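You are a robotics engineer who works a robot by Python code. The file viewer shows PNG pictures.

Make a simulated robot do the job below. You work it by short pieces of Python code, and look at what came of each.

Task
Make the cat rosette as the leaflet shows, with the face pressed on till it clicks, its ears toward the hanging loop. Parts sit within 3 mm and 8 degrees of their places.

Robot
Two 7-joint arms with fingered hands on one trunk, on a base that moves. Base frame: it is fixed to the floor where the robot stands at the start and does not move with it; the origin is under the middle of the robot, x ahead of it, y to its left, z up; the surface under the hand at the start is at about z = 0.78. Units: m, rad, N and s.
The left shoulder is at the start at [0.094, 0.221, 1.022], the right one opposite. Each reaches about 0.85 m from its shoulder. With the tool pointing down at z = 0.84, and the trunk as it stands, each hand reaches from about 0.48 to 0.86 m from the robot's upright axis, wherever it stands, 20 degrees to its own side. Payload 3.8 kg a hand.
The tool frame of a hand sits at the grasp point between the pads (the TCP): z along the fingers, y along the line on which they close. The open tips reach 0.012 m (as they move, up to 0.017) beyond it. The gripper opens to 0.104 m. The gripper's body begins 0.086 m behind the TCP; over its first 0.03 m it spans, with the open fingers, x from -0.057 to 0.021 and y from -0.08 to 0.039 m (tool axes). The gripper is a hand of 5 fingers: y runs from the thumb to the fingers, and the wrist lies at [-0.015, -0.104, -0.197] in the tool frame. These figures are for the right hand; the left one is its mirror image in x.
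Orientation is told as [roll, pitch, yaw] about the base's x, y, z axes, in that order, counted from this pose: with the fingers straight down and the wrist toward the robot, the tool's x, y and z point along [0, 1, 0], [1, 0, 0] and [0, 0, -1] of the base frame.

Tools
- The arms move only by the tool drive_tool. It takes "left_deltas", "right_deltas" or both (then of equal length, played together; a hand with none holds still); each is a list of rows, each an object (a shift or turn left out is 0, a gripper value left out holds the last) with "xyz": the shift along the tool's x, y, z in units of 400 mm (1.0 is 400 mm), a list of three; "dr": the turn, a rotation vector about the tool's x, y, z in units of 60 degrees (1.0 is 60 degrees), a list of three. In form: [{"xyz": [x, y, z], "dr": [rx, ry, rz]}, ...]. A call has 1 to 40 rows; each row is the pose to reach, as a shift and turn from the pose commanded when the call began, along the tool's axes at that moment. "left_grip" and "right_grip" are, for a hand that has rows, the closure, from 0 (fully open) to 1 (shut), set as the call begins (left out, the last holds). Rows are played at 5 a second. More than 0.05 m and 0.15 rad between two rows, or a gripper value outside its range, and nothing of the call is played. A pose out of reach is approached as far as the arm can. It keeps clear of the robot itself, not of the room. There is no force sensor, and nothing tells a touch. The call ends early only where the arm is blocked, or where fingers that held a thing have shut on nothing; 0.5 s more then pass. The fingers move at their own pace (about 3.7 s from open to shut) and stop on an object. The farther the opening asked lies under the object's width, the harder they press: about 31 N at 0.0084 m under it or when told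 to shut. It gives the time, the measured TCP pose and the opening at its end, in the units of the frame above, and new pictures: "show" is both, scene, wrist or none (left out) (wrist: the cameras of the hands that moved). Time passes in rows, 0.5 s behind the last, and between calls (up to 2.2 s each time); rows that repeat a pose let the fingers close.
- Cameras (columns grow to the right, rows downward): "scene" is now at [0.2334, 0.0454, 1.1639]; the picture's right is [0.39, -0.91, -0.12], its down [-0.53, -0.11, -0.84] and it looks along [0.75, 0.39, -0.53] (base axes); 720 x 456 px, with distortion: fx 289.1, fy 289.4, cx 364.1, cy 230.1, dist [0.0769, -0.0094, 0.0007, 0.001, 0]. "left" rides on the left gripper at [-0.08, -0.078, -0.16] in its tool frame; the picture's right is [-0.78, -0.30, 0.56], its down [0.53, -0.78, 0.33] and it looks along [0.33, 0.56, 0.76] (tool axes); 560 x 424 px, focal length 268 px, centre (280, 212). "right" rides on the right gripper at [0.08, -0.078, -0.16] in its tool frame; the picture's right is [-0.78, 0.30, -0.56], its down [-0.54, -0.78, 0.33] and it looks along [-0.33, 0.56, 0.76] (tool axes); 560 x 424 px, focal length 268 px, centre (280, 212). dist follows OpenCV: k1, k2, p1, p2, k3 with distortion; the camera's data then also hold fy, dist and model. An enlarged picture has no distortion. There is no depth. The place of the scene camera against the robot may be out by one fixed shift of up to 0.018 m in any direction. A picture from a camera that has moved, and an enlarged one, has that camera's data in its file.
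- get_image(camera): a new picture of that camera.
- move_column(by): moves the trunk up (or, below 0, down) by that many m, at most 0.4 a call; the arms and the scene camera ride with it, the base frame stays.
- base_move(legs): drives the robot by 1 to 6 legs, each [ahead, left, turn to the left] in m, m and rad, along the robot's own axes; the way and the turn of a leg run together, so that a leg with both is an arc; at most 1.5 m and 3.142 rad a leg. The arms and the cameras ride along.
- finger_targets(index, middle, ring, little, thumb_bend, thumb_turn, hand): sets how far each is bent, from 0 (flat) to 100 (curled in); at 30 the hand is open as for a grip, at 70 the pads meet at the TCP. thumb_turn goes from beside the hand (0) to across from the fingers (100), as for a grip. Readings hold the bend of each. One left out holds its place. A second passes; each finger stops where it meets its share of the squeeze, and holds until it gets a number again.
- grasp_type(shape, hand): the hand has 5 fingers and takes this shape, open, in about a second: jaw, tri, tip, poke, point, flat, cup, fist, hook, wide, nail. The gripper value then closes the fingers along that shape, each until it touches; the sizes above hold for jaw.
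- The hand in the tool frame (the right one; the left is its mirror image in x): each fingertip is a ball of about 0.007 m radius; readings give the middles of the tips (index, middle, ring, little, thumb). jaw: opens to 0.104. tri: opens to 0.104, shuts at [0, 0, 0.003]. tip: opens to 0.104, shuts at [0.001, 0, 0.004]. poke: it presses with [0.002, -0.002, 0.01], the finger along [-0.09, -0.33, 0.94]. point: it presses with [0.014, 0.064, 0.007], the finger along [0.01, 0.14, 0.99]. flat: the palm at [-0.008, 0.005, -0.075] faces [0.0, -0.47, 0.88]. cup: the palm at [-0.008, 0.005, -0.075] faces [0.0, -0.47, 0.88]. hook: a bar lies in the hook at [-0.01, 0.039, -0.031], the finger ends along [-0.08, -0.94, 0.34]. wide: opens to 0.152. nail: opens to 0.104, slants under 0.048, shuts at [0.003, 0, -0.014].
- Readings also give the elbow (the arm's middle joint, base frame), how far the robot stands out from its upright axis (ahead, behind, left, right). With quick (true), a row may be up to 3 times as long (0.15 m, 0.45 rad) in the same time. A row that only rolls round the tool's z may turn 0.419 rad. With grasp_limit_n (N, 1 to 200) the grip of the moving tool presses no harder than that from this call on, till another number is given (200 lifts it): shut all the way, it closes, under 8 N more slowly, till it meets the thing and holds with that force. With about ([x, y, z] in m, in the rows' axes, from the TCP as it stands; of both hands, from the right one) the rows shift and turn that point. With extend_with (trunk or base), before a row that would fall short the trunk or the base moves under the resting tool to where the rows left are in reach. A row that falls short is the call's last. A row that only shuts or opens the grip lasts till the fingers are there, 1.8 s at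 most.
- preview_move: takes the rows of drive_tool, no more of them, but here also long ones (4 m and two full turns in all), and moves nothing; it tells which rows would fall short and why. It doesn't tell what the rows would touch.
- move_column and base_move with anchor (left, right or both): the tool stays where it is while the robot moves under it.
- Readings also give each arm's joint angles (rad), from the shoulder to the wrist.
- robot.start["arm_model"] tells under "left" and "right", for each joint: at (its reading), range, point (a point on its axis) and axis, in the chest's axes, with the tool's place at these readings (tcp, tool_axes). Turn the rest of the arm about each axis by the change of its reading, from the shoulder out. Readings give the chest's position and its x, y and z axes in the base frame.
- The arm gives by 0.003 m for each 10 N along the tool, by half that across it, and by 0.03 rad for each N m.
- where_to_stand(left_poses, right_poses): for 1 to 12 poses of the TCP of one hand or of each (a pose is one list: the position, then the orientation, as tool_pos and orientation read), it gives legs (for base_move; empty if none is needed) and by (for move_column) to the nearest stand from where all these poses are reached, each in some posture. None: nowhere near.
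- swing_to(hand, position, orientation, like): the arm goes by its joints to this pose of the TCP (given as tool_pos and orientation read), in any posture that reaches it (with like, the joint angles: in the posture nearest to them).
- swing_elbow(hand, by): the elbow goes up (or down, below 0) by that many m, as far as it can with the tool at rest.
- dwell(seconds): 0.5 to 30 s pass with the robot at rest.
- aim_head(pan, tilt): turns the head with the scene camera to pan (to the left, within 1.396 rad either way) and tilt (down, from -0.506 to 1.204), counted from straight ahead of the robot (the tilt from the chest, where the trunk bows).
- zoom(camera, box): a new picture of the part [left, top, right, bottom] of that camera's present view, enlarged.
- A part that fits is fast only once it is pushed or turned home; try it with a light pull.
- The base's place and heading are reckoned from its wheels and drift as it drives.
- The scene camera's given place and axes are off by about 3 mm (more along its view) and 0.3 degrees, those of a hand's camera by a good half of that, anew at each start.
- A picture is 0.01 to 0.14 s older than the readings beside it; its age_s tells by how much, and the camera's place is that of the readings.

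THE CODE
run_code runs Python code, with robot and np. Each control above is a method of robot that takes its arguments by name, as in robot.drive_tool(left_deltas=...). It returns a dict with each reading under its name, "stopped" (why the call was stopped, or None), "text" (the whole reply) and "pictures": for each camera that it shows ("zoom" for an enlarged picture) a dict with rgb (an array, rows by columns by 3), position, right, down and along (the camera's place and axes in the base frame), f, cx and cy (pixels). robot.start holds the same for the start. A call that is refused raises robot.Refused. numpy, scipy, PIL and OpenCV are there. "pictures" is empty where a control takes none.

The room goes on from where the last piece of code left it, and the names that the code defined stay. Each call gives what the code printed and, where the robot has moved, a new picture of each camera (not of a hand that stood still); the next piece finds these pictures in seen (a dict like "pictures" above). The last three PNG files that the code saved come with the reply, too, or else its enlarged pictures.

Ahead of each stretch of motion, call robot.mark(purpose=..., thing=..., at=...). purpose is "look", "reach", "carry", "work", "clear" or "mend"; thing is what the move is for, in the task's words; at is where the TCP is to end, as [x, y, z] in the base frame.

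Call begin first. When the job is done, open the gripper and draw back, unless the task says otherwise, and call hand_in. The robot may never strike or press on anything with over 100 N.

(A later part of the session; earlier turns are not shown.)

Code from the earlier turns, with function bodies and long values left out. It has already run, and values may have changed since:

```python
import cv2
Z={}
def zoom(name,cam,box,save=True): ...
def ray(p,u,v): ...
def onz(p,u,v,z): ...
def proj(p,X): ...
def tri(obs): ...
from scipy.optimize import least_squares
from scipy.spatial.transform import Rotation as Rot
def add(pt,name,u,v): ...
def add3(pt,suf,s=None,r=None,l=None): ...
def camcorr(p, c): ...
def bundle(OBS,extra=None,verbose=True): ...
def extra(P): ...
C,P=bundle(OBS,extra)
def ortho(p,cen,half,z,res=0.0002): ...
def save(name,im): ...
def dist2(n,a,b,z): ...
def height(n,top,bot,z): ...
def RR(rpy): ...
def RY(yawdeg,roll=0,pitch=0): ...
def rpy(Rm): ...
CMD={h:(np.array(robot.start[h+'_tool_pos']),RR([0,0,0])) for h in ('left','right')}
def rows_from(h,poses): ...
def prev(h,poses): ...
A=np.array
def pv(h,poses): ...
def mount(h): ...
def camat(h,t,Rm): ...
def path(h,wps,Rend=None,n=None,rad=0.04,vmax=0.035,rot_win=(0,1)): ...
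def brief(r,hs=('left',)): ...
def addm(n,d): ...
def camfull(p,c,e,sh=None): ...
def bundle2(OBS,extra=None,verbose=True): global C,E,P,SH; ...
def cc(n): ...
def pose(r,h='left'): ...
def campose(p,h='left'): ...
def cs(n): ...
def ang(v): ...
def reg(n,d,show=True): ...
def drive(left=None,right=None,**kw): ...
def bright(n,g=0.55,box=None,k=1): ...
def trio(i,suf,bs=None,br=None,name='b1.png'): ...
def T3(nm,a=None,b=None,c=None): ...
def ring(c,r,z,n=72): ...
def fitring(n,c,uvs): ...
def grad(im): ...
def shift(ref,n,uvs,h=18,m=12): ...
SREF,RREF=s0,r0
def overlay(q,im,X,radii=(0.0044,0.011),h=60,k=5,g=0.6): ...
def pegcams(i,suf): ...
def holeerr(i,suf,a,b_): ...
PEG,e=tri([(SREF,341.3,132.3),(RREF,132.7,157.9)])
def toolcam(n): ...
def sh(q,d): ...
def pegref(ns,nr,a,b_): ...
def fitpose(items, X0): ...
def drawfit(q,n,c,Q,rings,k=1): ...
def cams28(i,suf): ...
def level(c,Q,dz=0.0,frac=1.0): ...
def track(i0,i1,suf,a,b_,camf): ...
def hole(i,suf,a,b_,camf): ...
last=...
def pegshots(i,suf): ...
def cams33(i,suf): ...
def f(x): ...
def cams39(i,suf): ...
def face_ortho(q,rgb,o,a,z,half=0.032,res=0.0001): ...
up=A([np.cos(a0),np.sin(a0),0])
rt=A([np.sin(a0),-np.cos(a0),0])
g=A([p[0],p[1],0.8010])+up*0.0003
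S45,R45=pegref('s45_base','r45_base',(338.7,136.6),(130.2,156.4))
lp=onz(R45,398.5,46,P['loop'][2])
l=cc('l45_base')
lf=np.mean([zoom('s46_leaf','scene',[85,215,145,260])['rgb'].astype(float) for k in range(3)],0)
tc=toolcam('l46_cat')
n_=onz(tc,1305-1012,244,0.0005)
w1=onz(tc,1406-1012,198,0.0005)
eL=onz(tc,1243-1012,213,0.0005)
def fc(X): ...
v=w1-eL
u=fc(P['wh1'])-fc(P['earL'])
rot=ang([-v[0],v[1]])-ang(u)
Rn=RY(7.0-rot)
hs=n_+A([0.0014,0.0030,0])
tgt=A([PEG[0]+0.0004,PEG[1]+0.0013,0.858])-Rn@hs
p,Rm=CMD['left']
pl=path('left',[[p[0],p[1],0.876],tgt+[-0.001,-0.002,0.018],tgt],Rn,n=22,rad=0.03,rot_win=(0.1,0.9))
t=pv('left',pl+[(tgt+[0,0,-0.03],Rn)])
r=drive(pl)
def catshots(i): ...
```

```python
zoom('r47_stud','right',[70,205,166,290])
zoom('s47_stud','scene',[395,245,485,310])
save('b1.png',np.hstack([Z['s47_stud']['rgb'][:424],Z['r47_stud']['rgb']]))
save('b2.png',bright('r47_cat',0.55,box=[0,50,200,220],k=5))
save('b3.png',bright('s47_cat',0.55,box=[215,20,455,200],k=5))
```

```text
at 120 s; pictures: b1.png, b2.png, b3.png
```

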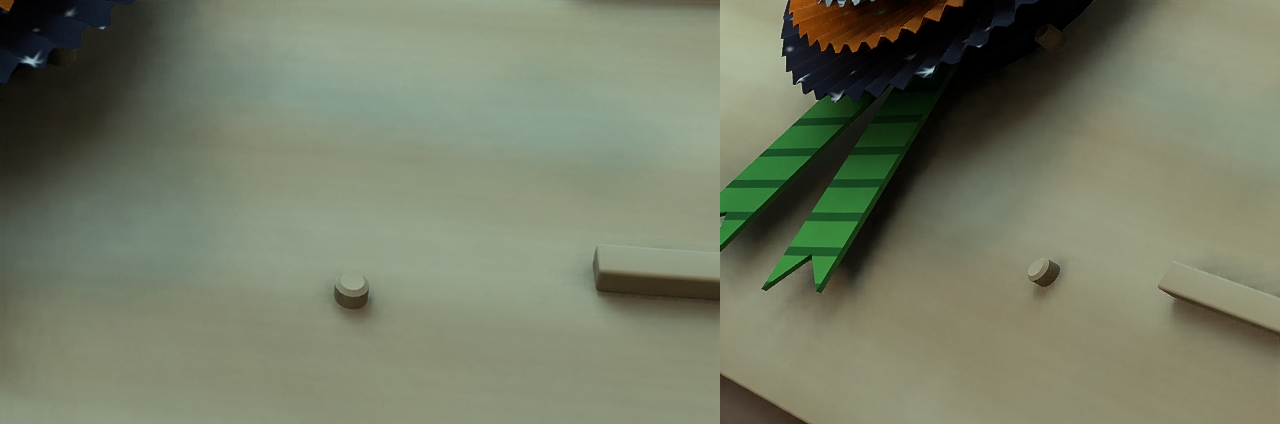

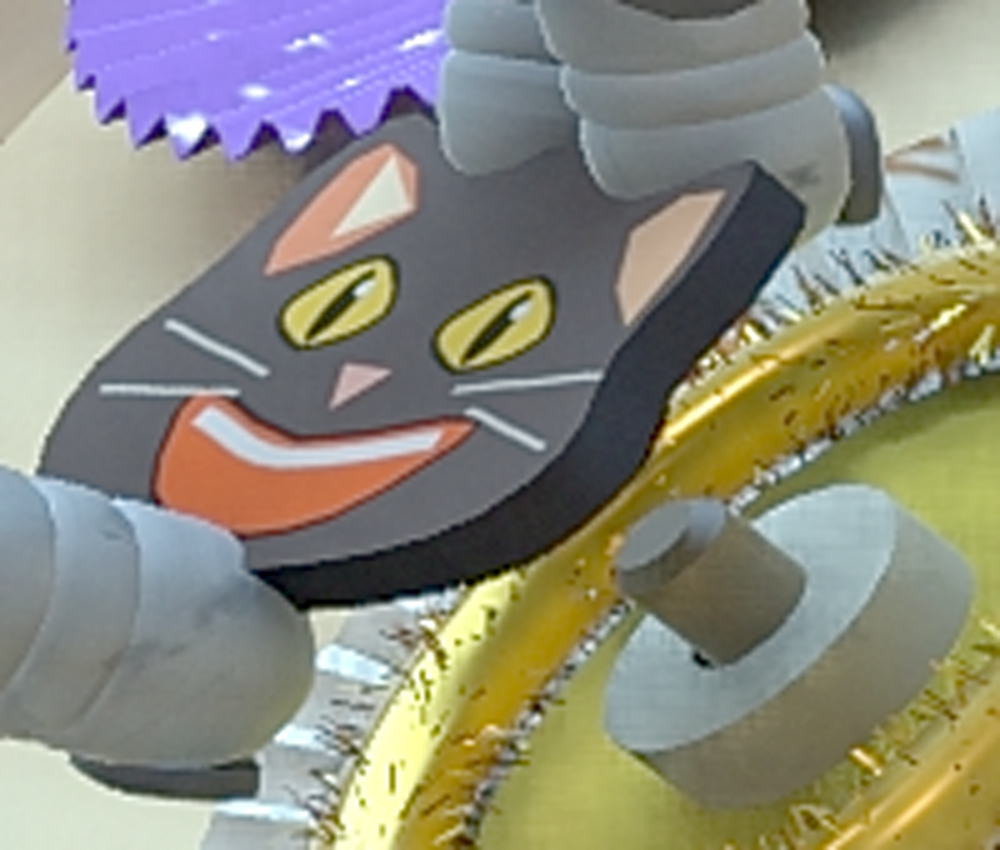

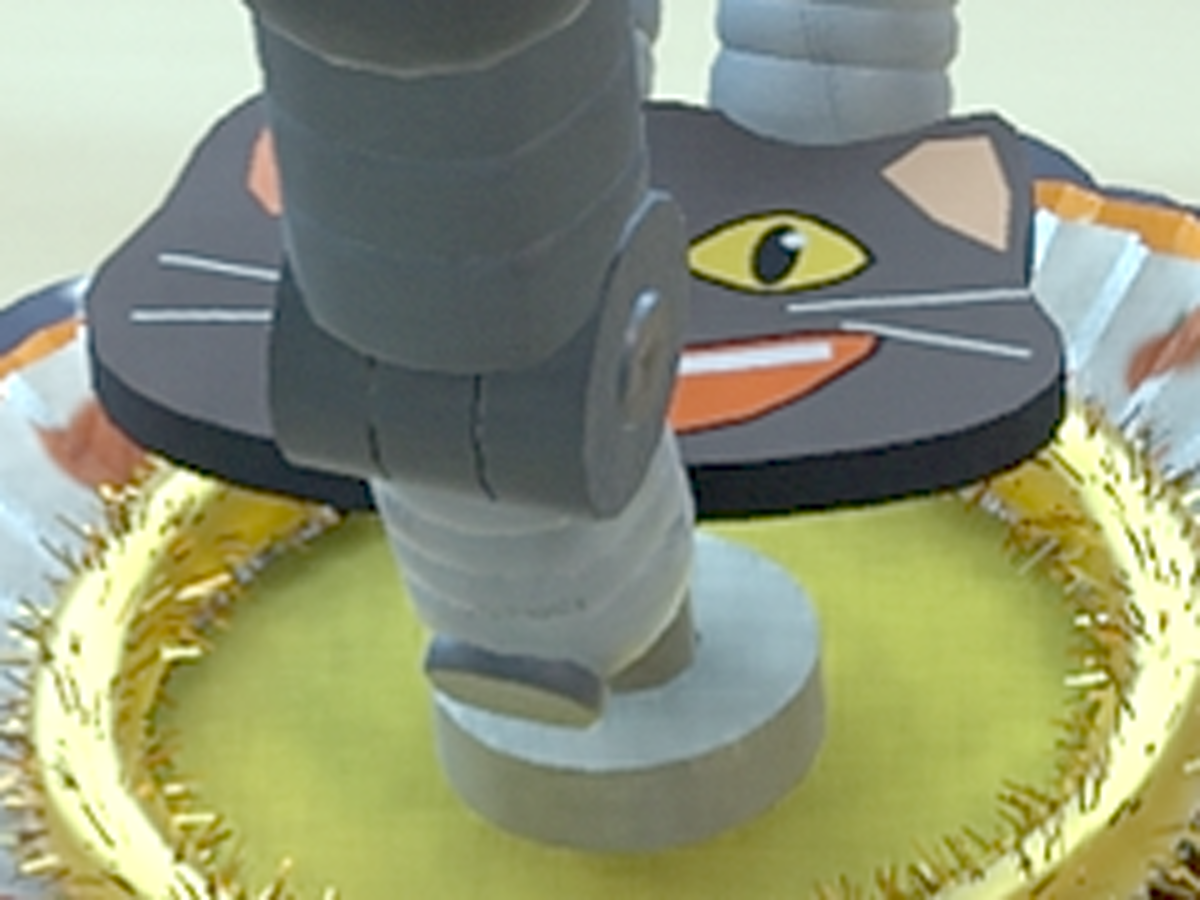

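```python
s=reg('s45_cat',{'nose':(368,270),'wh1':(425,202),'wh4':(333,359),'earL':(288,280)},False);rr=reg('r45_cat',{'nose':(301.5,258),'wh1':(375,202)},False)
s=sh(s,shift('s45_cat','s47_stud',[(607,287)],h=22,m=16));rr=sh(rr,shift('r45_cat','r47_stud',[(455,285),(330,36)],h=20))
X,e=tri([(s,352.3,282),(rr,319,268.3)]);print('stud',X,e,'in face frame',fc(X)*1000)
save('b1.png',np.hstack([overlay(s,Z['s47_stud']['rgb'],X,(0.0028,),h=30,k=8),overlay(rr,Z['r47_stud']['rgb'],X,(0.0028,),h=30,k=8)]))
SOCK=fc(X)
FP={'nose':(0,0),'Lu':(-24.5,1.9),'Ll':(-24.8,-3.6),'Ru_in':(10.4,0.5),'Rl_in':(13.6,-0.7),'Rl':(23.8,-2.3),'earL':(-10.9,13.0),'earR':(13.5,13.6),'earRb':(21.2,7.0),'earRt':(19.0,17.5),'Lu_in':(-9.6,-0.5)}
def facefit(views,X0):
    def fr(x): return x[:3],Rot.from_euler('xyz',x[3:]).as_matrix()
    def f(x):
        c,Q=fr(x);out=[]
        for q,d in views:
            for k,uv in d.items():
                a,b_=A(FP[k])/1000-SOCK
                out+=list(proj(q,c+Q@A([b_,-a,0]))[0]-uv)
        return out
    o=least_squares(f,np.r_[X0,0,0,0.12],x_scale=[.001]*3+[.02]*3)
    c,Q=fr(o.x);print('face top centre',c,'rel peg',(c-PEG)*1000,'rpy',np.degrees(o.x[3:]),'rms',np.sqrt(np.mean(o.fun**2)).round(2),'socket mouth',(c-Q[:,2]*0.012-PEG)*1000);return c,Q
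def cams45(i,suf='cat'):
    return sh(S45,shift('s45_base',f's{i}_{suf}',[(155,316),(344,386),(479,351),(248,373),(484,165),(200,173),(375,185)],m=16)),sh(R45,shift('r45_base',f'r{i}_{suf}',[(398,46),(315,216),(282,333),(300,80),(200,290)]))
s,rr=cams45(47)
ds={k:A(v)/5+[215,20]-0.4 for k,v in {'Lu':(160,260),'Ll':(132,317),'Ru_in':(788,308),'Rl_in':(841,326),'Rl':(1031,353),'earR':(882,174),'earRb':(1006,252),'earRt':(991,136)}.items()}
dr={k:A(v)/5+[0,50]-0.4 for k,v in {'nose':(356,383),'Lu':(166,323),'Ll':(100,388),'Ru_in':(453,390),'Rl_in':(468,411),'Rl':(545,447),'earL':(333,237),'earR':(629,233),'earRb':(625,325),'earRt':(726,190),'Lu_in':(268,374)}.items()}
c,Q=facefit([(s,ds),(rr,dr)],PEG+[0,0,0.02])
print('peg px',proj(rr,PEG),A([653,537])/5+[0,50]-0.4)
```

```text
s47_stud [[2.5, -10.08, 0.92]]
r47_stud [[0.38, 0.83, 0.96], [-0.26, 0.41, 0.92]]
stud [0.5306 0.0554 0.7918] [0.15, 0.15] in face frame [-1.0474  3.031 ]
s47_cat [[-2.1, -8.9, 0.99], [-1.26, -8.94, 0.98], [-0.59, -9.21, 0.94], [-1.57, -8.8, 0.97], [-0.34, -10.09, 0.92], [-1.84, -9.47, 0.91], [-0.93, -9.84, 0.92]]
r47_cat [[0.1, 0.18, 0.99], [-0.02, 0.27, 0.97], [-0.15, 0.57, 0.93], [-0.09, 0.5, 0.94], [-0.12, 0.41, 0.96]]
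face top centre [0.6077 0.1815 0.8584] rel peg [-1.1824 -0.4738 19.1778] rpy [ 2.4107 -1.4654  8.3775] rms 2.34 socket mouth [-0.9526  0.0703  7.1923]
peg px [[130.1438 156.7865]] [130.2 157. ]
at 120 s; pictures: b1.png
```

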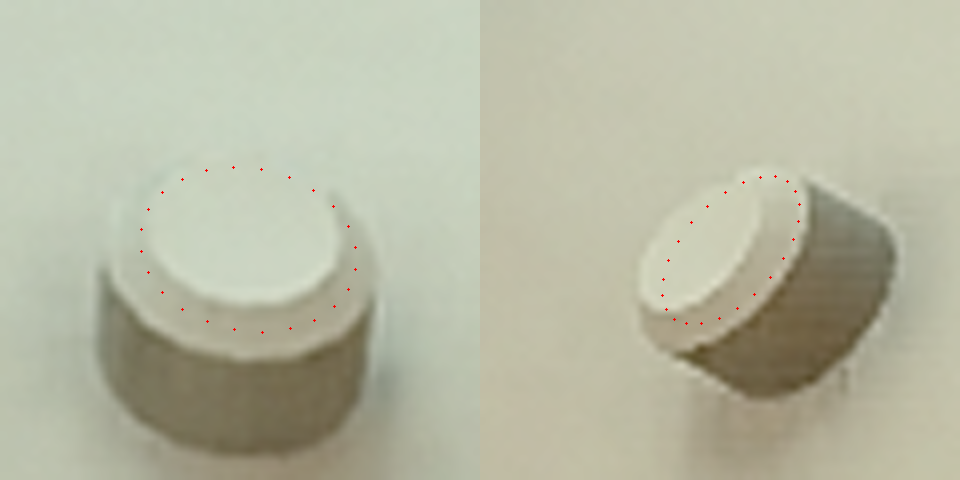

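```python
s1=reg('s45_cat',{'nose':(368,270),'wh1':(425,202),'wh4':(333,359),'earL':(288,280)},False);r1=reg('r45_cat',{'nose':(301.5,258),'wh1':(375,202)},False)
s1=sh(s1,[1.2,-9.7]);r1=sh(r1,[0.2,0.7])
X,e=tri([(s1,351.8,279.8),(r1,315,267.6)]);print('stud',X,e,'in face frame',fc(X)*1000)
SOCK=(fc(X)+A([-0.0013,0.0029]))/2;print(SOCK)
dr['earL']=A([405,207])/5+[0,50]-0.4
c,Q=facefit([(s,ds),(rr,dr)],PEG+[0,0,0.02])
```

```text
stud [0.5303 0.0553 0.7931] [0.15, 0.15] in face frame [-1.324   2.8077]
[-0.0013  0.0029]
face top centre [0.6079 0.1818 0.8582] rel peg [-0.9847 -0.0904 18.9565] rpy [ 1.6765 -0.0131  7.4236] rms 0.31 socket mouth [-1.0273  0.2581  6.9617]
at 120 s; pictures: none, as the robot has not moved
```

```python
g,Rn=level(c,Q,dz=-0.0045)
Rn=Rot.from_euler('z',np.radians(-0.6)).as_matrix()@Rn
r=drive(path('left',[g],Rn,n=3))
catshots(48)
def facetrack(i,m=25):
    s,rr=cams45(i)
    a=shift('s47_cat',f's{i}_cat',[(385,78)],h=26,m=m);b_=shift('r47_cat',f'r{i}_cat',[(82,122)],h=26,m=m)
    return facefit([(s,{k:v+a for k,v in ds.items()}),(rr,{k:v+b_ for k,v in dr.items()})],PEG+[0,0,0.015])
c,Q=facetrack(48)
```

```text
t 120.8 stopped None chest [0.0574, 0.0001, 1.0311] base [-0.0029, 0.0022, 0.003]
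left pos [0.6072, 0.1816, 0.8548] cmd [0.6087 0.1813 0.8535] ori [-1.6043  0.3438  6.7609] cmd [-1.6763  0.0036  6.4989] w 0.0258
  bend [60.0, 60.0, 100.0, 100.0, 59.0, 100.0] tips [[-0.0083, 0.0195, 0.004], [0.0094, 0.0203, 0.0038], [0.0247, -0.0046, -0.0657], [0.0365, -0.0051, -0.07], [0.0001, -0.0218, 0.0026]] q [2.342, 0.887, -2.033, 1.897, 1.218, -1.098, 1.246]
!! left joints allow a turn about the tool's z of [2.793, -2.618]
(array([0.6072, 0.1811, 0.8539]), array([-1.5357,  0.3438,  6.6718]))
s48_cat [[-2.39, -8.93, 0.98], [-1.66, -8.93, 0.98], [-0.79, -9.28, 0.94], [-1.85, -8.86, 0.98], [-0.7, -9.78, 0.93], [-2.02, -9.39, 0.91], [-1.25, -10.11, 0.78]]
r48_cat [[-0.02, 0.17, 0.98], [-0.77, 0.94, 0.96], [-0.49, 0.67, 0.91], [-0.67, 0.78, 0.95], [-0.73, 0.88, 0.97]]
s48_cat [[3.82, 12.09, 0.96]]
r48_cat [[16.15, 9.02, 0.75]]
face top centre [0.6088 0.1813 0.8535] rel peg [-0.0687 -0.6394 14.23  ] rpy [1.5891 0.2829 7.5084] rms 0.51 socket mouth [-0.1709 -0.3172  2.2348]
at 121 s; pictures: scene, left, 477_zoom.png, 478_zoom.png, 479_zoom.png
```

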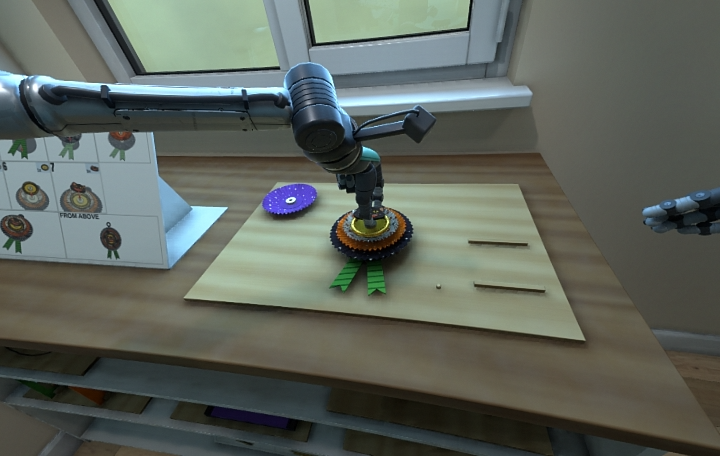

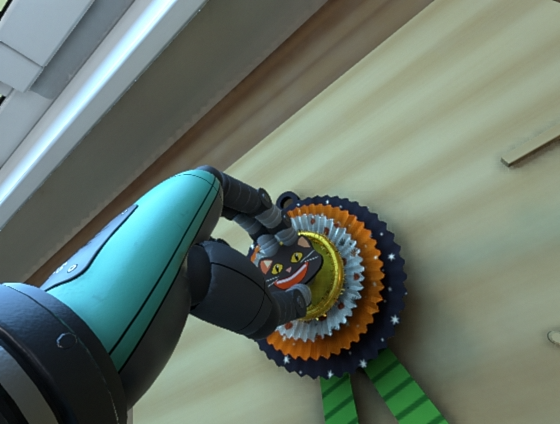

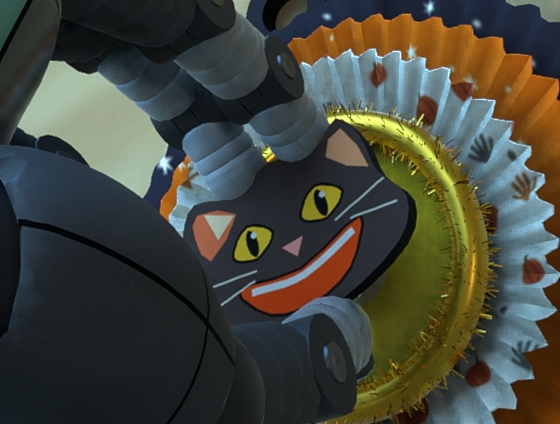

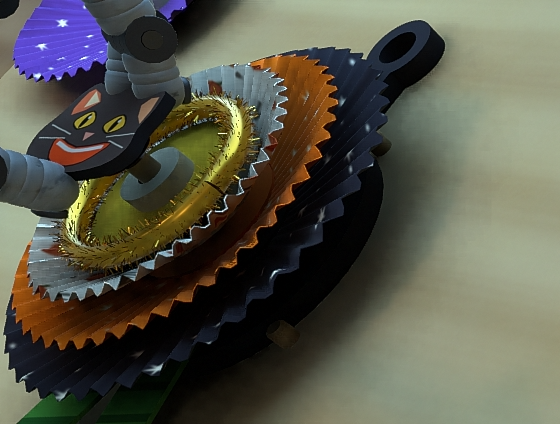

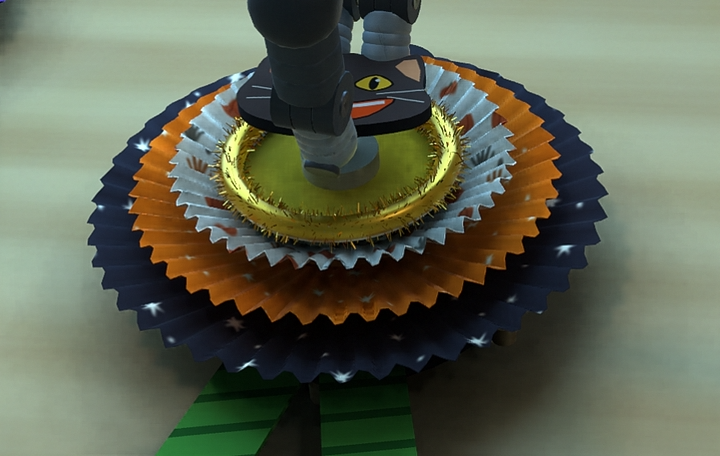

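```python
p,Rm=CMD['left'];d=A([0.0001,0.0003,0])
robot.mark(purpose='work',thing='cat face',at=[float(p[0]),float(p[1]),float(p[2]-0.011)])
r=drive([(p+d+[0,0,-z],Rm) for z in (0.001,0.003,0.005,0.007,0.009)])
catshots(49)
def facetrack(i,m=16):
    s,rr=cams45(i)
    # predicted shift from the commanded pose, then template match round it
    X0=PEG+A([-0.001,0,0.019]);X1=A([PEG[0],PEG[1],min(max(last['left_tool_pos'][2]-0.0015,0.843),0.86)])
    out=[]
    for n0,n1,q,q0,uv in (('s47_cat',f's{i}_cat',s,S47,(385,78)),('r47_cat',f'r{i}_cat',rr,R47,(82,122))):
        pr_=np.round(proj(q,X1)[0]-proj(q0,X0)[0]).astype(int)
        Z['tmp']={'rgb':np.roll(Z[n1]['rgb'],(-pr_[1],-pr_[0]),(0,1))}
        out.append(pr_+shift(n0,'tmp',[uv],h=24,m=m))
    return facefit([(s,{k:v+out[0] for k,v in ds.items()}),(rr,{k:v+out[1] for k,v in dr.items()})],PEG+[0,0,0.015])
S47,R47=s,rr
c,Q=facetrack(49)
```

```text
t 122.0 stopped None chest [0.0572, 0.0001, 1.0312] base [-0.0029, 0.0022, 0.003]
left pos [0.6082, 0.1807, 0.8468] cmd [0.6088 0.1816 0.8445] ori [-1.6043  0.2865  6.7609] cmd [-1.6763  0.0036  6.4989] w 0.0258
  bend [60.0, 60.0, 100.0, 100.0, 59.0, 100.0] tips [[-0.0083, 0.0195, 0.004], [0.0094, 0.0203, 0.0038], [0.0247, -0.0046, -0.0657], [0.0365, -0.0051, -0.07], [0.0001, -0.0218, 0.0026]] q [2.325, 0.887, -2.039, 1.901, 1.196, -1.086, 1.26]
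!! left joints allow a turn about the tool's z of [2.793, -2.443]
(array([0.6077, 0.1816, 0.8471]), array([-1.5704,  0.1154,  6.6586]))
s49_cat [[-0.85, -8.43, 0.96], [0.09, -8.47, 0.95], [0.86, -8.89, 0.96], [-0.68, -8.2, 0.95], [0.54, -9.49, 0.9], [-0.68, -9.12, 0.93]]
r49_cat [[0.07, 0.88, 0.98], [0.77, 0.68, 0.97], [0.19, 0.83, 0.93], [0.73, 0.83, 0.96], [0.89, 0.93, 0.98]]
tmp [[-0.39, -0.98, 0.97]]
tmp [[-0.42, -0.16, 0.9]]
face top centre [0.609  0.1818 0.8454] rel peg [ 0.1073 -0.0828  6.1155] rpy [1.5557 0.764  7.7334] rms 0.83 socket mouth [-0.095   0.2185 -5.879 ]
at 122 s; pictures: scene, left, 482_zoom.png, 483_zoom.png, 484_zoom.png
```

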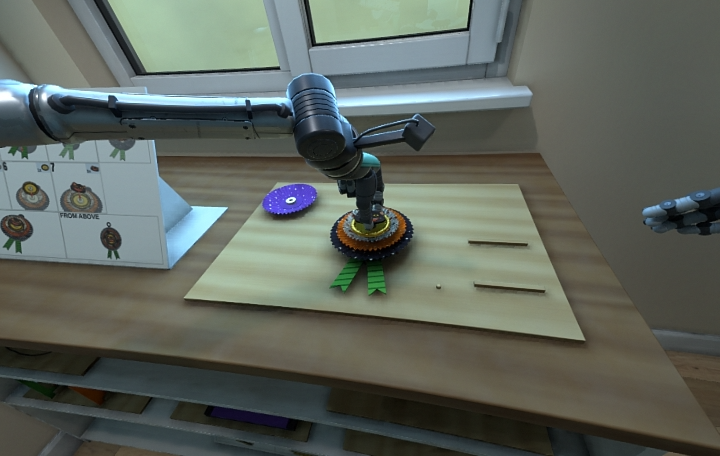

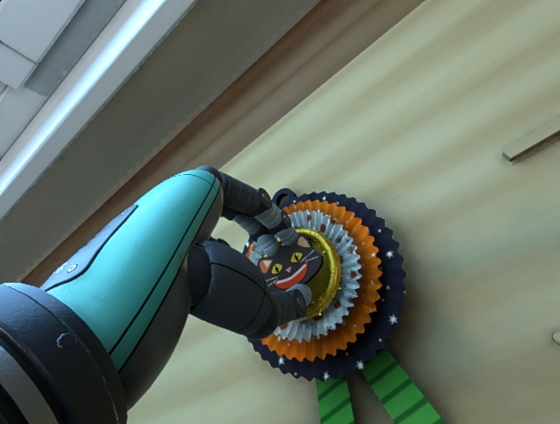

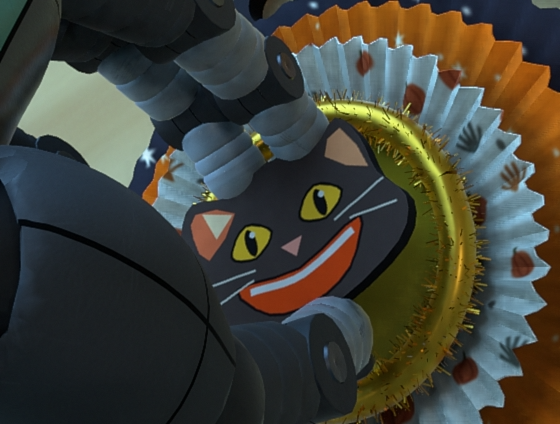

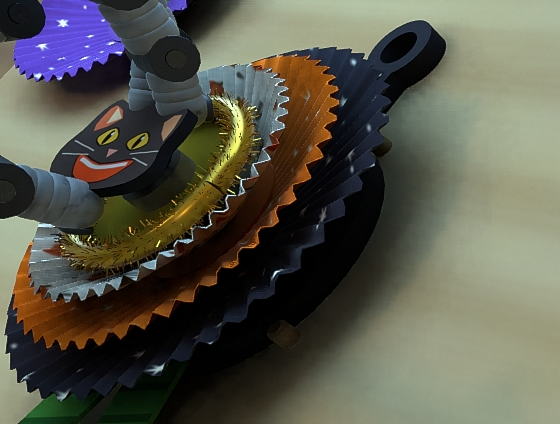

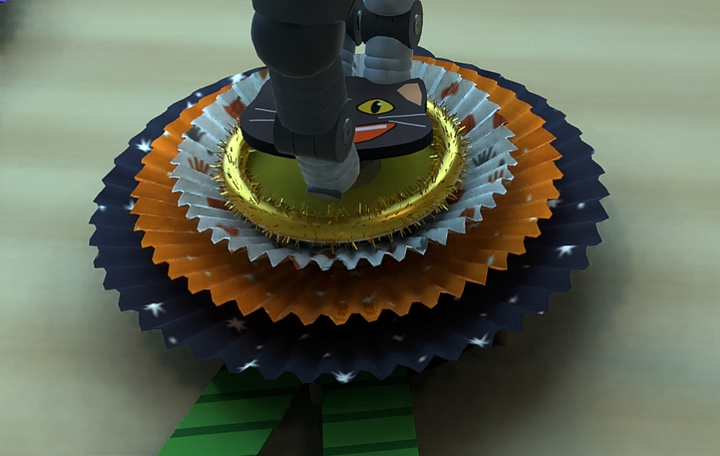

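```python
def gapshot(name):
    im=np.mean([zoom(name,'right',[85,165,135,203])['rgb'].astype(float) for k in range(3)],0)
    return (np.clip((im/160)**0.6,0,1)*255).astype(np.uint8)
G49=gapshot('r49_gap')
p,Rm=CMD['left']
r=drive([(p+[0,0,-z],Rm) for z in (0.0005,0.0015,0.003,0.004)],left_grip=0.9,grasp_limit_n=10)
catshots(50)
c,Q=facetrack(50)
G50=gapshot('r50_gap')
save('b1.png',np.hstack([G49,G50,bright('l50_cat',0.7)]))
```

```text
t 123.0 stopped None chest [0.0569, 0.0001, 1.0313] base [-0.0029, 0.0022, 0.003]
left pos [0.609, 0.1818, 0.8449] cmd [0.6088 0.1816 0.8405] ori [-1.6616 -0.0573  6.7036] cmd [-1.6763  0.0036  6.4989] w 0.0258
  bend [60.0, 60.0, 100.0, 100.0, 59.0, 100.0] tips [[-0.0094, 0.0182, 0.004], [0.0099, 0.02, 0.0039], [0.0247, -0.0046, -0.0657], [0.0365, -0.0051, -0.07], [0.0001, -0.0218, 0.0026]] q [2.321, 0.888, -2.039, 1.902, 1.189, -1.084, 1.265]
!! left joints allow a turn about the tool's z of [2.793, -2.443]
(array([0.609 , 0.1804, 0.8445]), array([-1.6913,  0.0728,  6.6933]))
s50_cat [[-0.07, -7.94, 0.99], [0.68, -7.87, 0.98], [1.29, -8.06, 0.96], [0.47, -7.79, 0.97], [0.92, -8.32, 0.91], [-0.08, -8.67, 0.92], [3.17, -10.77, 0.32]]
r50_cat [[0.72, 0.67, 0.97], [1.57, 0.7, 0.94], [1.13, 0.34, 0.9], [1.62, 1.11, 0.94], [1.68, 0.99, 0.97]]
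tmp [[-1.85, -4.97, 0.98]]
tmp [[-3.77, -3.01, 0.83]]
face top centre [0.6092 0.1823 0.8446] rel peg [0.2483 0.3221 5.3849] rpy [1.5505 0.8233 7.7815] rms 0.91 socket mouth [ 0.0336  0.6205 -6.6095]
at 123 s; pictures: scene, b1.png
```

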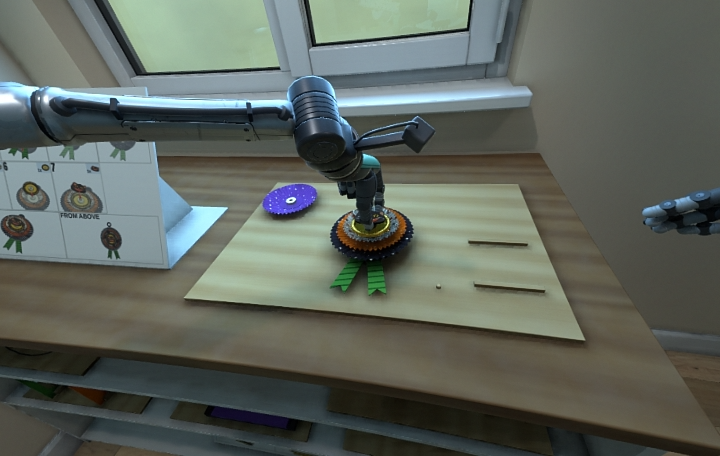

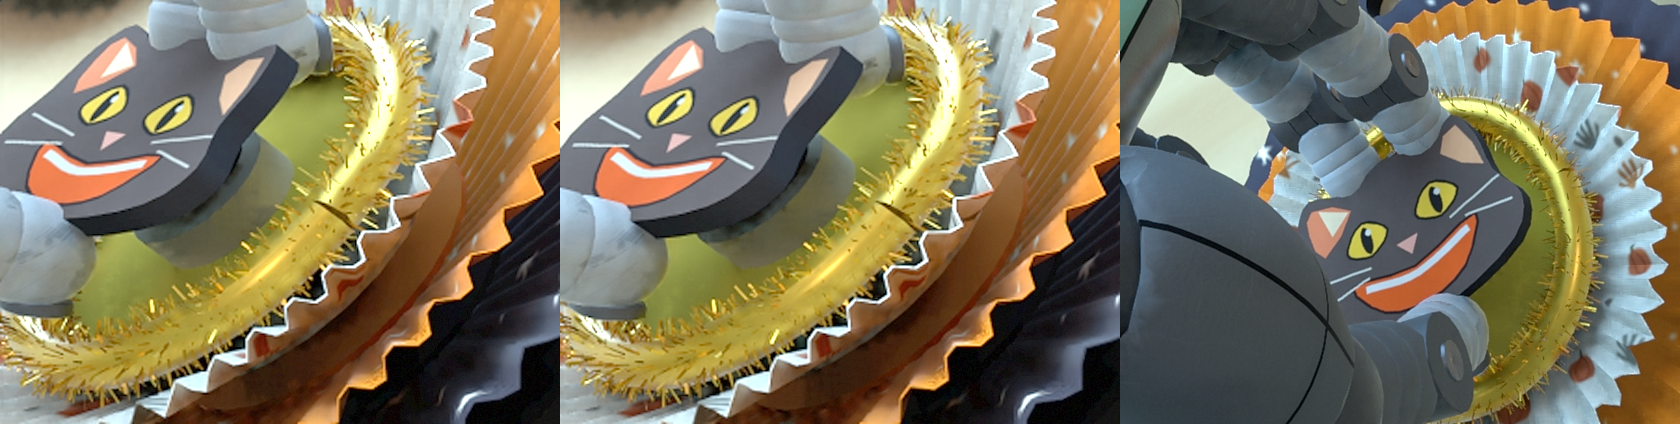

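```python
p,Rm=CMD['left']
r=drive([(p+[0,0,z],Rm) for z in (0.002,0.0035,0.004)],left_grip=0.63)
catshots(51)
c,Q=facetrack(51)
G51=gapshot('r51_gap')
save('b1.png',np.hstack([G50,G51,bright('l51_cat',0.7)]))
```

```text
t 124.0 stopped None chest [0.0573, 0.0001, 1.0311] base [-0.0029, 0.0022, 0.003]
left pos [0.6087, 0.182, 0.8452] cmd [0.6088 0.1816 0.8445] ori [-1.547   0.2865  6.6463] cmd [-1.6763  0.0036  6.4989] w 0.037
  bend [54.0, 56.0, 100.0, 100.0, 56.0, 100.0] tips [[-0.0088, 0.0273, 0.0041], [0.0083, 0.0262, 0.0044], [0.0244, -0.005, -0.0642], [0.0364, -0.0085, -0.0685], [0.0002, -0.0281, 0.0026]] q [2.321, 0.888, -2.037, 1.902, 1.194, -1.087, 1.26]
!! left joints allow a turn about the tool's z of [2.793, -2.443]
(array([0.6068, 0.1825, 0.8449]), array([-1.4895,  0.3838,  6.5886]))
s51_cat [[-1.7, -8.06, 0.98], [-0.91, -7.69, 0.97], [0.19, -7.76, 0.95], [-1.2, -7.93, 0.98], [0.79, -8.96, 0.93], [-0.93, -9.17, 0.95], [-0.8, -8.89, 0.34]]
r51_cat [[0.19, 2.09, 0.99], [-0.39, 2.68, 0.95], [0.71, 1.06, 0.91], [0.59, 2.69, 0.92], [-1.55, 2.86, 0.95]]
tmp [[-1.7, -3.99, 0.97]]
tmp [[-3.21, -2.78, 0.8]]
face top centre [0.6092 0.1822 0.8447] rel peg [0.2668 0.2444 5.4254] rpy [1.5656 0.7979 7.7633] rms 0.88 socket mouth [ 0.057   0.5467 -6.569 ]
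at 124 s; pictures: scene, left, b1.png
```

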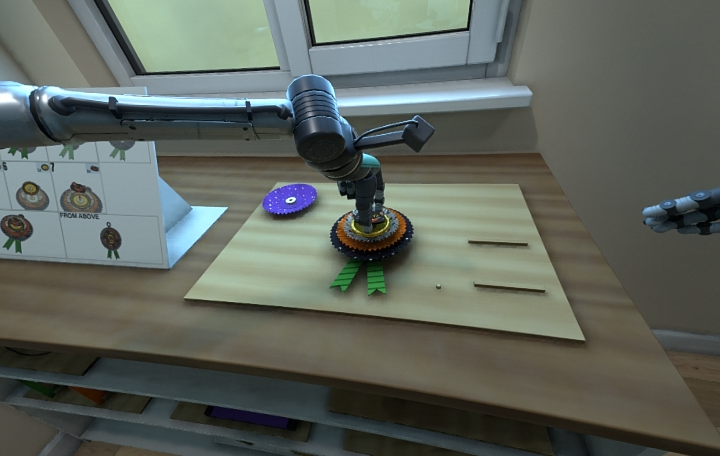

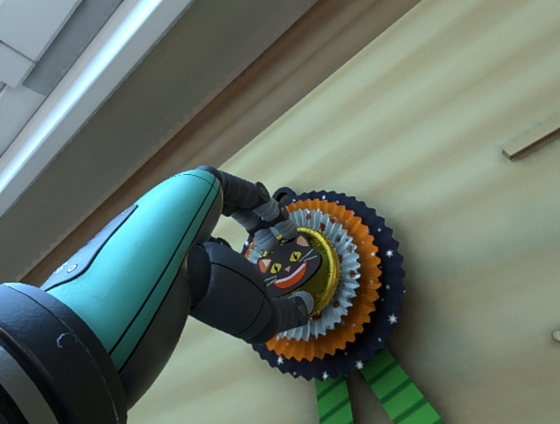

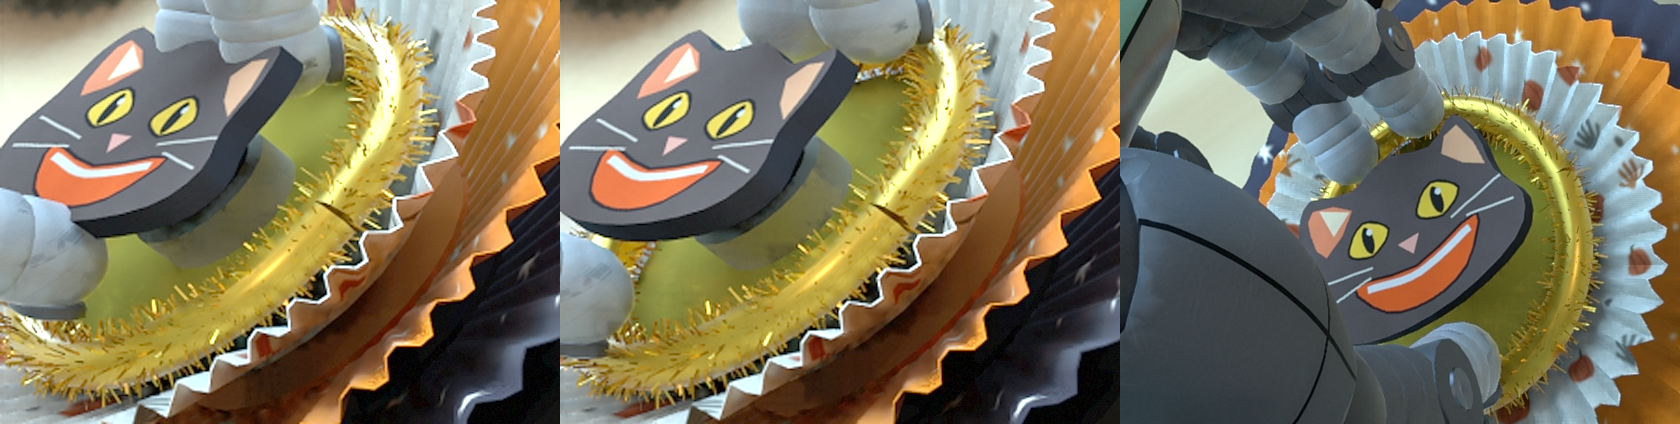

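```python
p,Rm=CMD['left']
Rn=RY(6.5)
g=A([PEG[0]+0.0007,PEG[1]+0.0012,0.862])
robot.mark(purpose='work',thing='cat face',at=[float(g[0]),float(g[1]),0.855])
r=drive([(p+[0,0,0.004],Rm),(p+[0,0,0.012],Rm),(g,Rn)])
r=drive([(g,Rn)],left_grip=0.97,grasp_limit_n=10)
catshots(52)
G52=gapshot('r52_gap')
save('b1.png',np.hstack([bright('s52_cat',0.7,box=[200,0,480,212],k=2),bright('r52_cat',0.7,box=[0,0,280,212],k=2),bright('l52_cat',0.7)]))
```

```text
t 125.0 stopped None chest [0.0575, -0.0, 1.0311] base [-0.0029, 0.0022, 0.003]
left pos [0.6083, 0.1823, 0.8629] cmd [0.6096 0.1831 0.862 ] ori [0.     0.0573 6.6463] cmd [0.  0.  6.5] w 0.0377
  bend [55.0, 56.0, 95.0, 97.0, 55.0, 100.0] tips [[-0.0089, 0.0263, 0.0046], [0.0083, 0.0262, 0.0044], [0.0249, -0.0071, -0.0551], [0.0363, -0.0081, -0.0613], [0.0002, -0.0281, 0.0026]] q [2.346, 0.878, -2.016, 1.89, 1.223, -1.133, 1.227]
!! left joints allow a turn about the tool's z of [2.618, -2.443]
t 126.9 stopped None chest [0.0574, 0.0002, 1.0311] base [-0.0029, 0.0022, 0.003]
left pos [0.6082, 0.1821, 0.8632] cmd [0.6096 0.1831 0.862 ] ori [0.     0.0573 6.6463] cmd [0.  0.  6.5] w 0.0054
  bend [70.0, 70.0, 95.0, 96.0, 68.0, 100.0] tips [[-0.0084, 0.008, 0.0021], [0.0093, 0.008, 0.0028], [0.0252, -0.007, -0.0561], [0.0372, -0.0086, -0.0615], [0.0006, -0.0084, 0.002]] q [2.346, 0.878, -2.016, 1.892, 1.223, -1.133, 1.227]
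!! left joints allow a turn about the tool's z of [2.618, -2.443]
(array([0.6093, 0.1827, 0.8626]), array([-0.0186,  0.235 ,  6.5372]))
at 127 s; pictures: scene, left, b1.png
```

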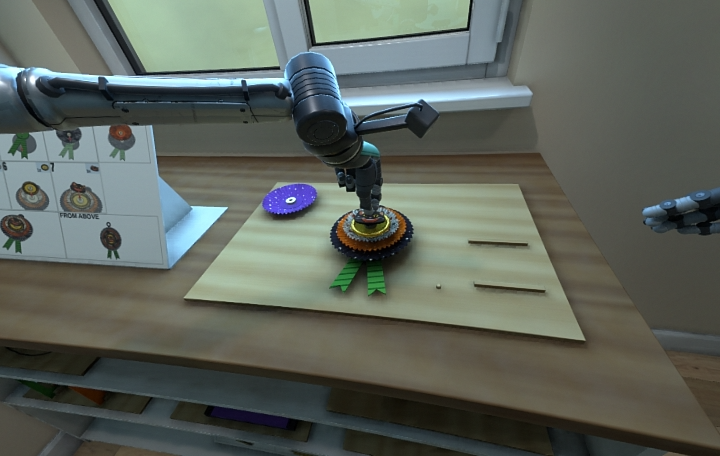

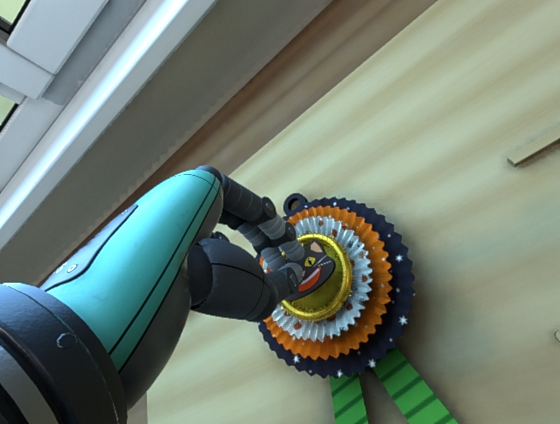

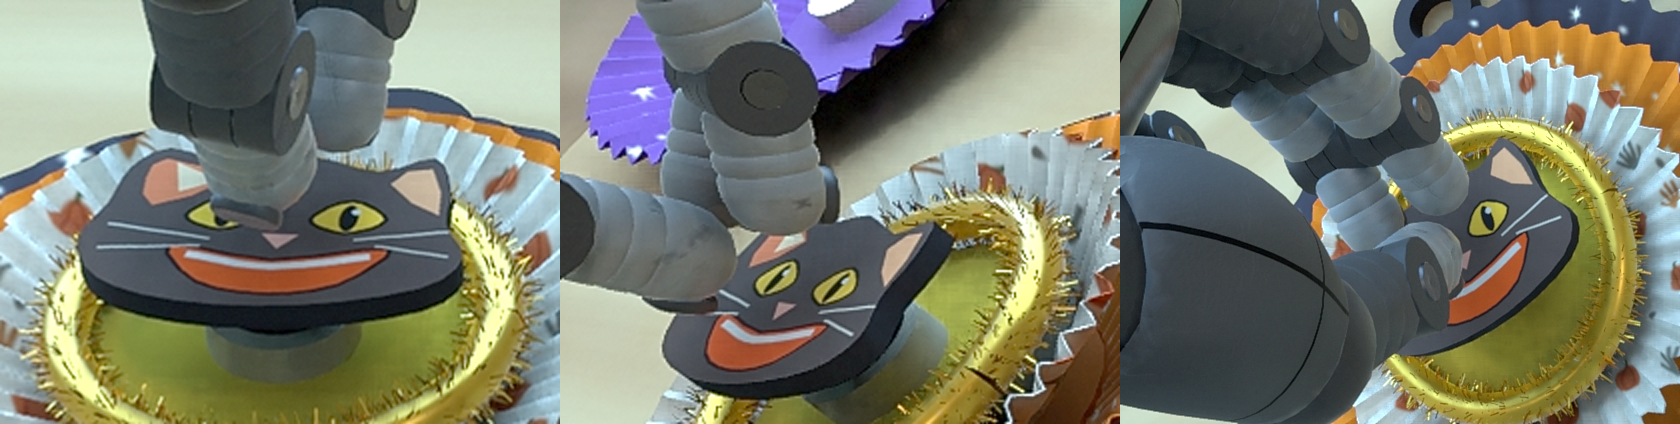

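```python
def sgap(name):
    im=np.mean([zoom(name,'scene',[350,206,392,233])['rgb'].astype(float) for k in range(3)],0)
    return (np.clip((im/160)**0.6,0,1)*255).astype(np.uint8)
SG52=sgap('s52_gap')
p,Rm=CMD['left']
r=drive([(A([p[0],p[1],z]),Rm) for z in (0.859,0.856,0.853,0.850,0.8475,0.846)])
catshots(53)
G53=gapshot('r53_gap');SG53=sgap('s53_gap')
save('b1.png',np.hstack([G52,G53]));save('b2.png',np.hstack([SG52,SG53]))
def facemove(i0,i1):
    s0_,r0_=cams45(i0);s1,r1=cams45(i1)
    a=A([405.,128]);b_=A([128.,178])
    da=shift(f's{i0}_cat',f's{i1}_cat',[(410,125),(262,125)],h=16,m=12);db=shift(f'r{i0}_cat',f'r{i1}_cat',[(120,172),(150,162)],h=12,m=12)
    X0=PEG+[0,0,0.005]
    X1,e=tri([(s1,*(proj(s0_,X0)[0]+da)),(r1,*(proj(r0_,X0)[0]+db))]);print('face moved mm',(X1-X0)*1000,e)
facemove(52,53)
```

```text
t 128.6 stopped None chest [0.0541, -0.0013, 1.0338] base [-0.0029, 0.0022, 0.003]
left pos [0.6106, 0.1841, 0.8544] cmd [0.6096 0.1831 0.846 ] ori [-0.2865 -0.8594  6.6463] cmd [0.  0.  6.5] w 0.0023
  bend [70.0, 70.0, 96.0, 97.0, 72.0, 100.0] tips [[-0.0079, 0.0077, 0.0031], [0.0096, 0.0072, 0.0029], [0.0252, -0.007, -0.0561], [0.0357, -0.0075, -0.0615], [-0.0016, -0.0046, 0.0015]] q [2.337, 0.871, -2.04, 1.89, 1.19, -1.101, 1.255]
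!! left joints allow a turn about the tool's z of [2.793, -2.443]
(array([0.6104, 0.1821, 0.8553]), array([-0.1539, -0.788 ,  6.5813]))
s52_cat [[-1.7, -7.69, 0.97], [-1.01, -7.15, 0.99], [0.01, -7.25, 0.96], [-1.8, -7.16, 0.97], [0.76, -8.02, 0.94], [-1.03, -9.06, 0.95]]
r52_cat [[-0.66, 2.1, 0.98], [-1.27, 2.7, 0.96], [-0.07, 1.04, 0.91], [-0.85, 2.73, 0.94], [-2.02, 3.27, 0.96]]
s53_cat [[1.7, -1.95, 0.99], [1.28, -1.39, 0.96], [1.48, -1.04, 0.94], [1.83, -1.76, 0.96], [2.19, -0.75, 0.94], [1.91, -2.66, 0.92]]
r53_cat [[3.29, 1.18, 0.99], [3.16, 1.9, 0.97], [4.02, -0.81, 0.89], [3.77, 1.86, 0.95], [2.88, 1.76, 0.97]]
s53_cat [[2.14, 7.29, 0.93], [3.34, 6.94, 0.99]]
r53_cat [[4.88, -1.07, 0.98], [5.08, -0.99, 0.99]]
face moved mm [ 0.0169 -0.0222 -0.2299] [0.1, 0.1]
at 129 s; pictures: scene, left, b1.png, b2.png
```

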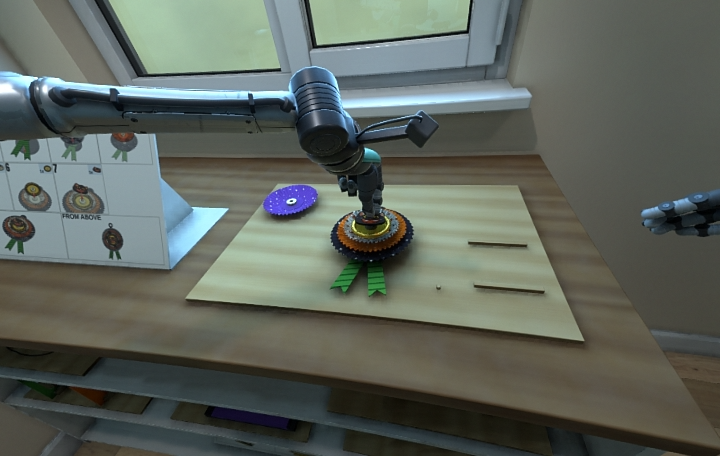

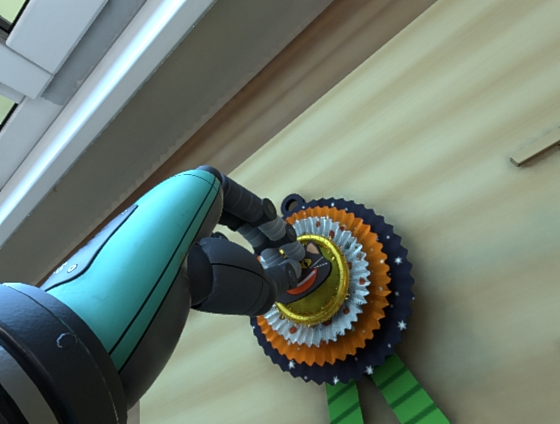

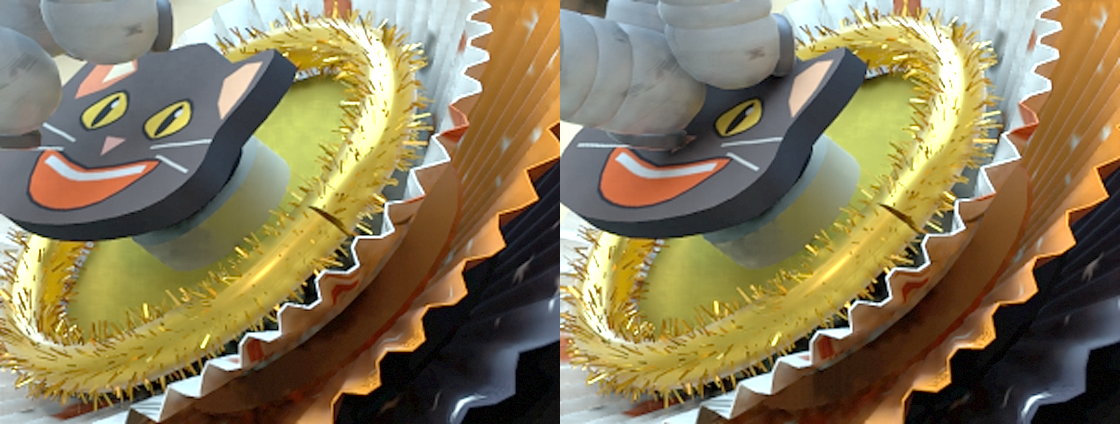

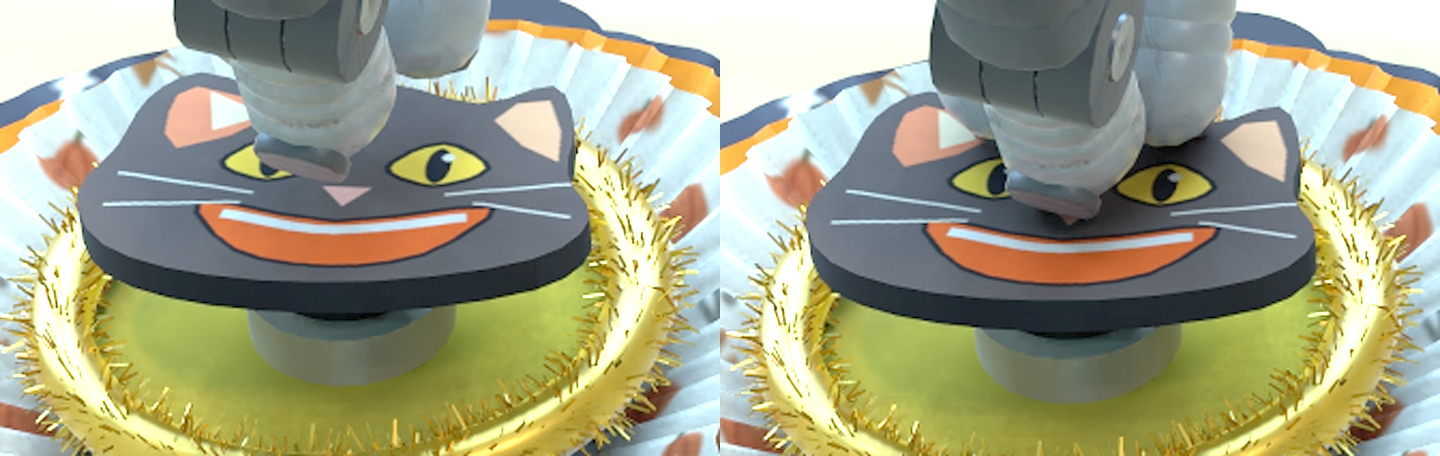

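```python
p,Rm=CMD['left']
r=drive([(A([p[0],p[1],z]),Rm) for z in (0.844,0.842)])
catshots(54)
G54=gapshot('r54_gap');SG54=sgap('s54_gap')
save('b1.png',np.hstack([G53,G54]));save('b2.png',np.hstack([SG53,SG54]))
facemove(52,54)
```

```text
t 129.5 stopped None chest [0.0538, -0.0015, 1.0338] base [-0.0029, 0.0022, 0.003]
left pos [0.6102, 0.1838, 0.8544] cmd [0.6096 0.1831 0.842 ] ori [-0.3438 -0.9167  6.6463] cmd [0.  0.  6.5] w 0.0047
  bend [70.0, 69.0, 95.0, 96.0, 74.0, 100.0] tips [[-0.0079, 0.0077, 0.0031], [0.0083, 0.0077, 0.0031], [0.0252, -0.007, -0.0561], [0.0357, -0.0075, -0.0615], [0.0007, -0.0058, 0.002]] q [2.337, 0.873, -2.04, 1.892, 1.187, -1.101, 1.257]
!! left joints allow a turn about the tool's z of [2.793, -2.443]
(array([0.6114, 0.1829, 0.856 ]), array([-0.1683, -1.0014,  6.5196]))
s52_cat [[-1.7, -7.69, 0.97], [-1.01, -7.15, 0.99], [0.01, -7.25, 0.96], [-1.8, -7.16, 0.97], [0.76, -8.02, 0.94], [-1.03, -9.06, 0.95]]
r52_cat [[-0.66, 2.1, 0.98], [-1.27, 2.7, 0.96], [-0.07, 1.04, 0.91], [-0.85, 2.73, 0.94], [-2.02, 3.27, 0.96]]
s54_cat [[1.59, -2.15, 0.98], [1.01, -1.66, 0.97], [1.06, -1.34, 0.94], [1.4, -1.81, 0.98], [1.9, -0.98, 0.95], [1.88, -2.75, 0.93]]
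r54_cat [[3.64, 0.81, 0.98], [4.05, 1.38, 0.96], [4.58, -1.18, 0.88], [4.13, 1.75, 0.94], [3.35, 1.84, 0.96]]
s54_cat [[1.89, 7.21, 0.94], [3.31, 6.91, 0.98]]
r54_cat [[5.34, -1.0, 0.96], [5.73, -1.15, 0.97]]
face moved mm [-0.0285 -0.0723 -0.2497] [0.08, 0.08]
at 130 s; pictures: scene, b1.png, b2.png
```

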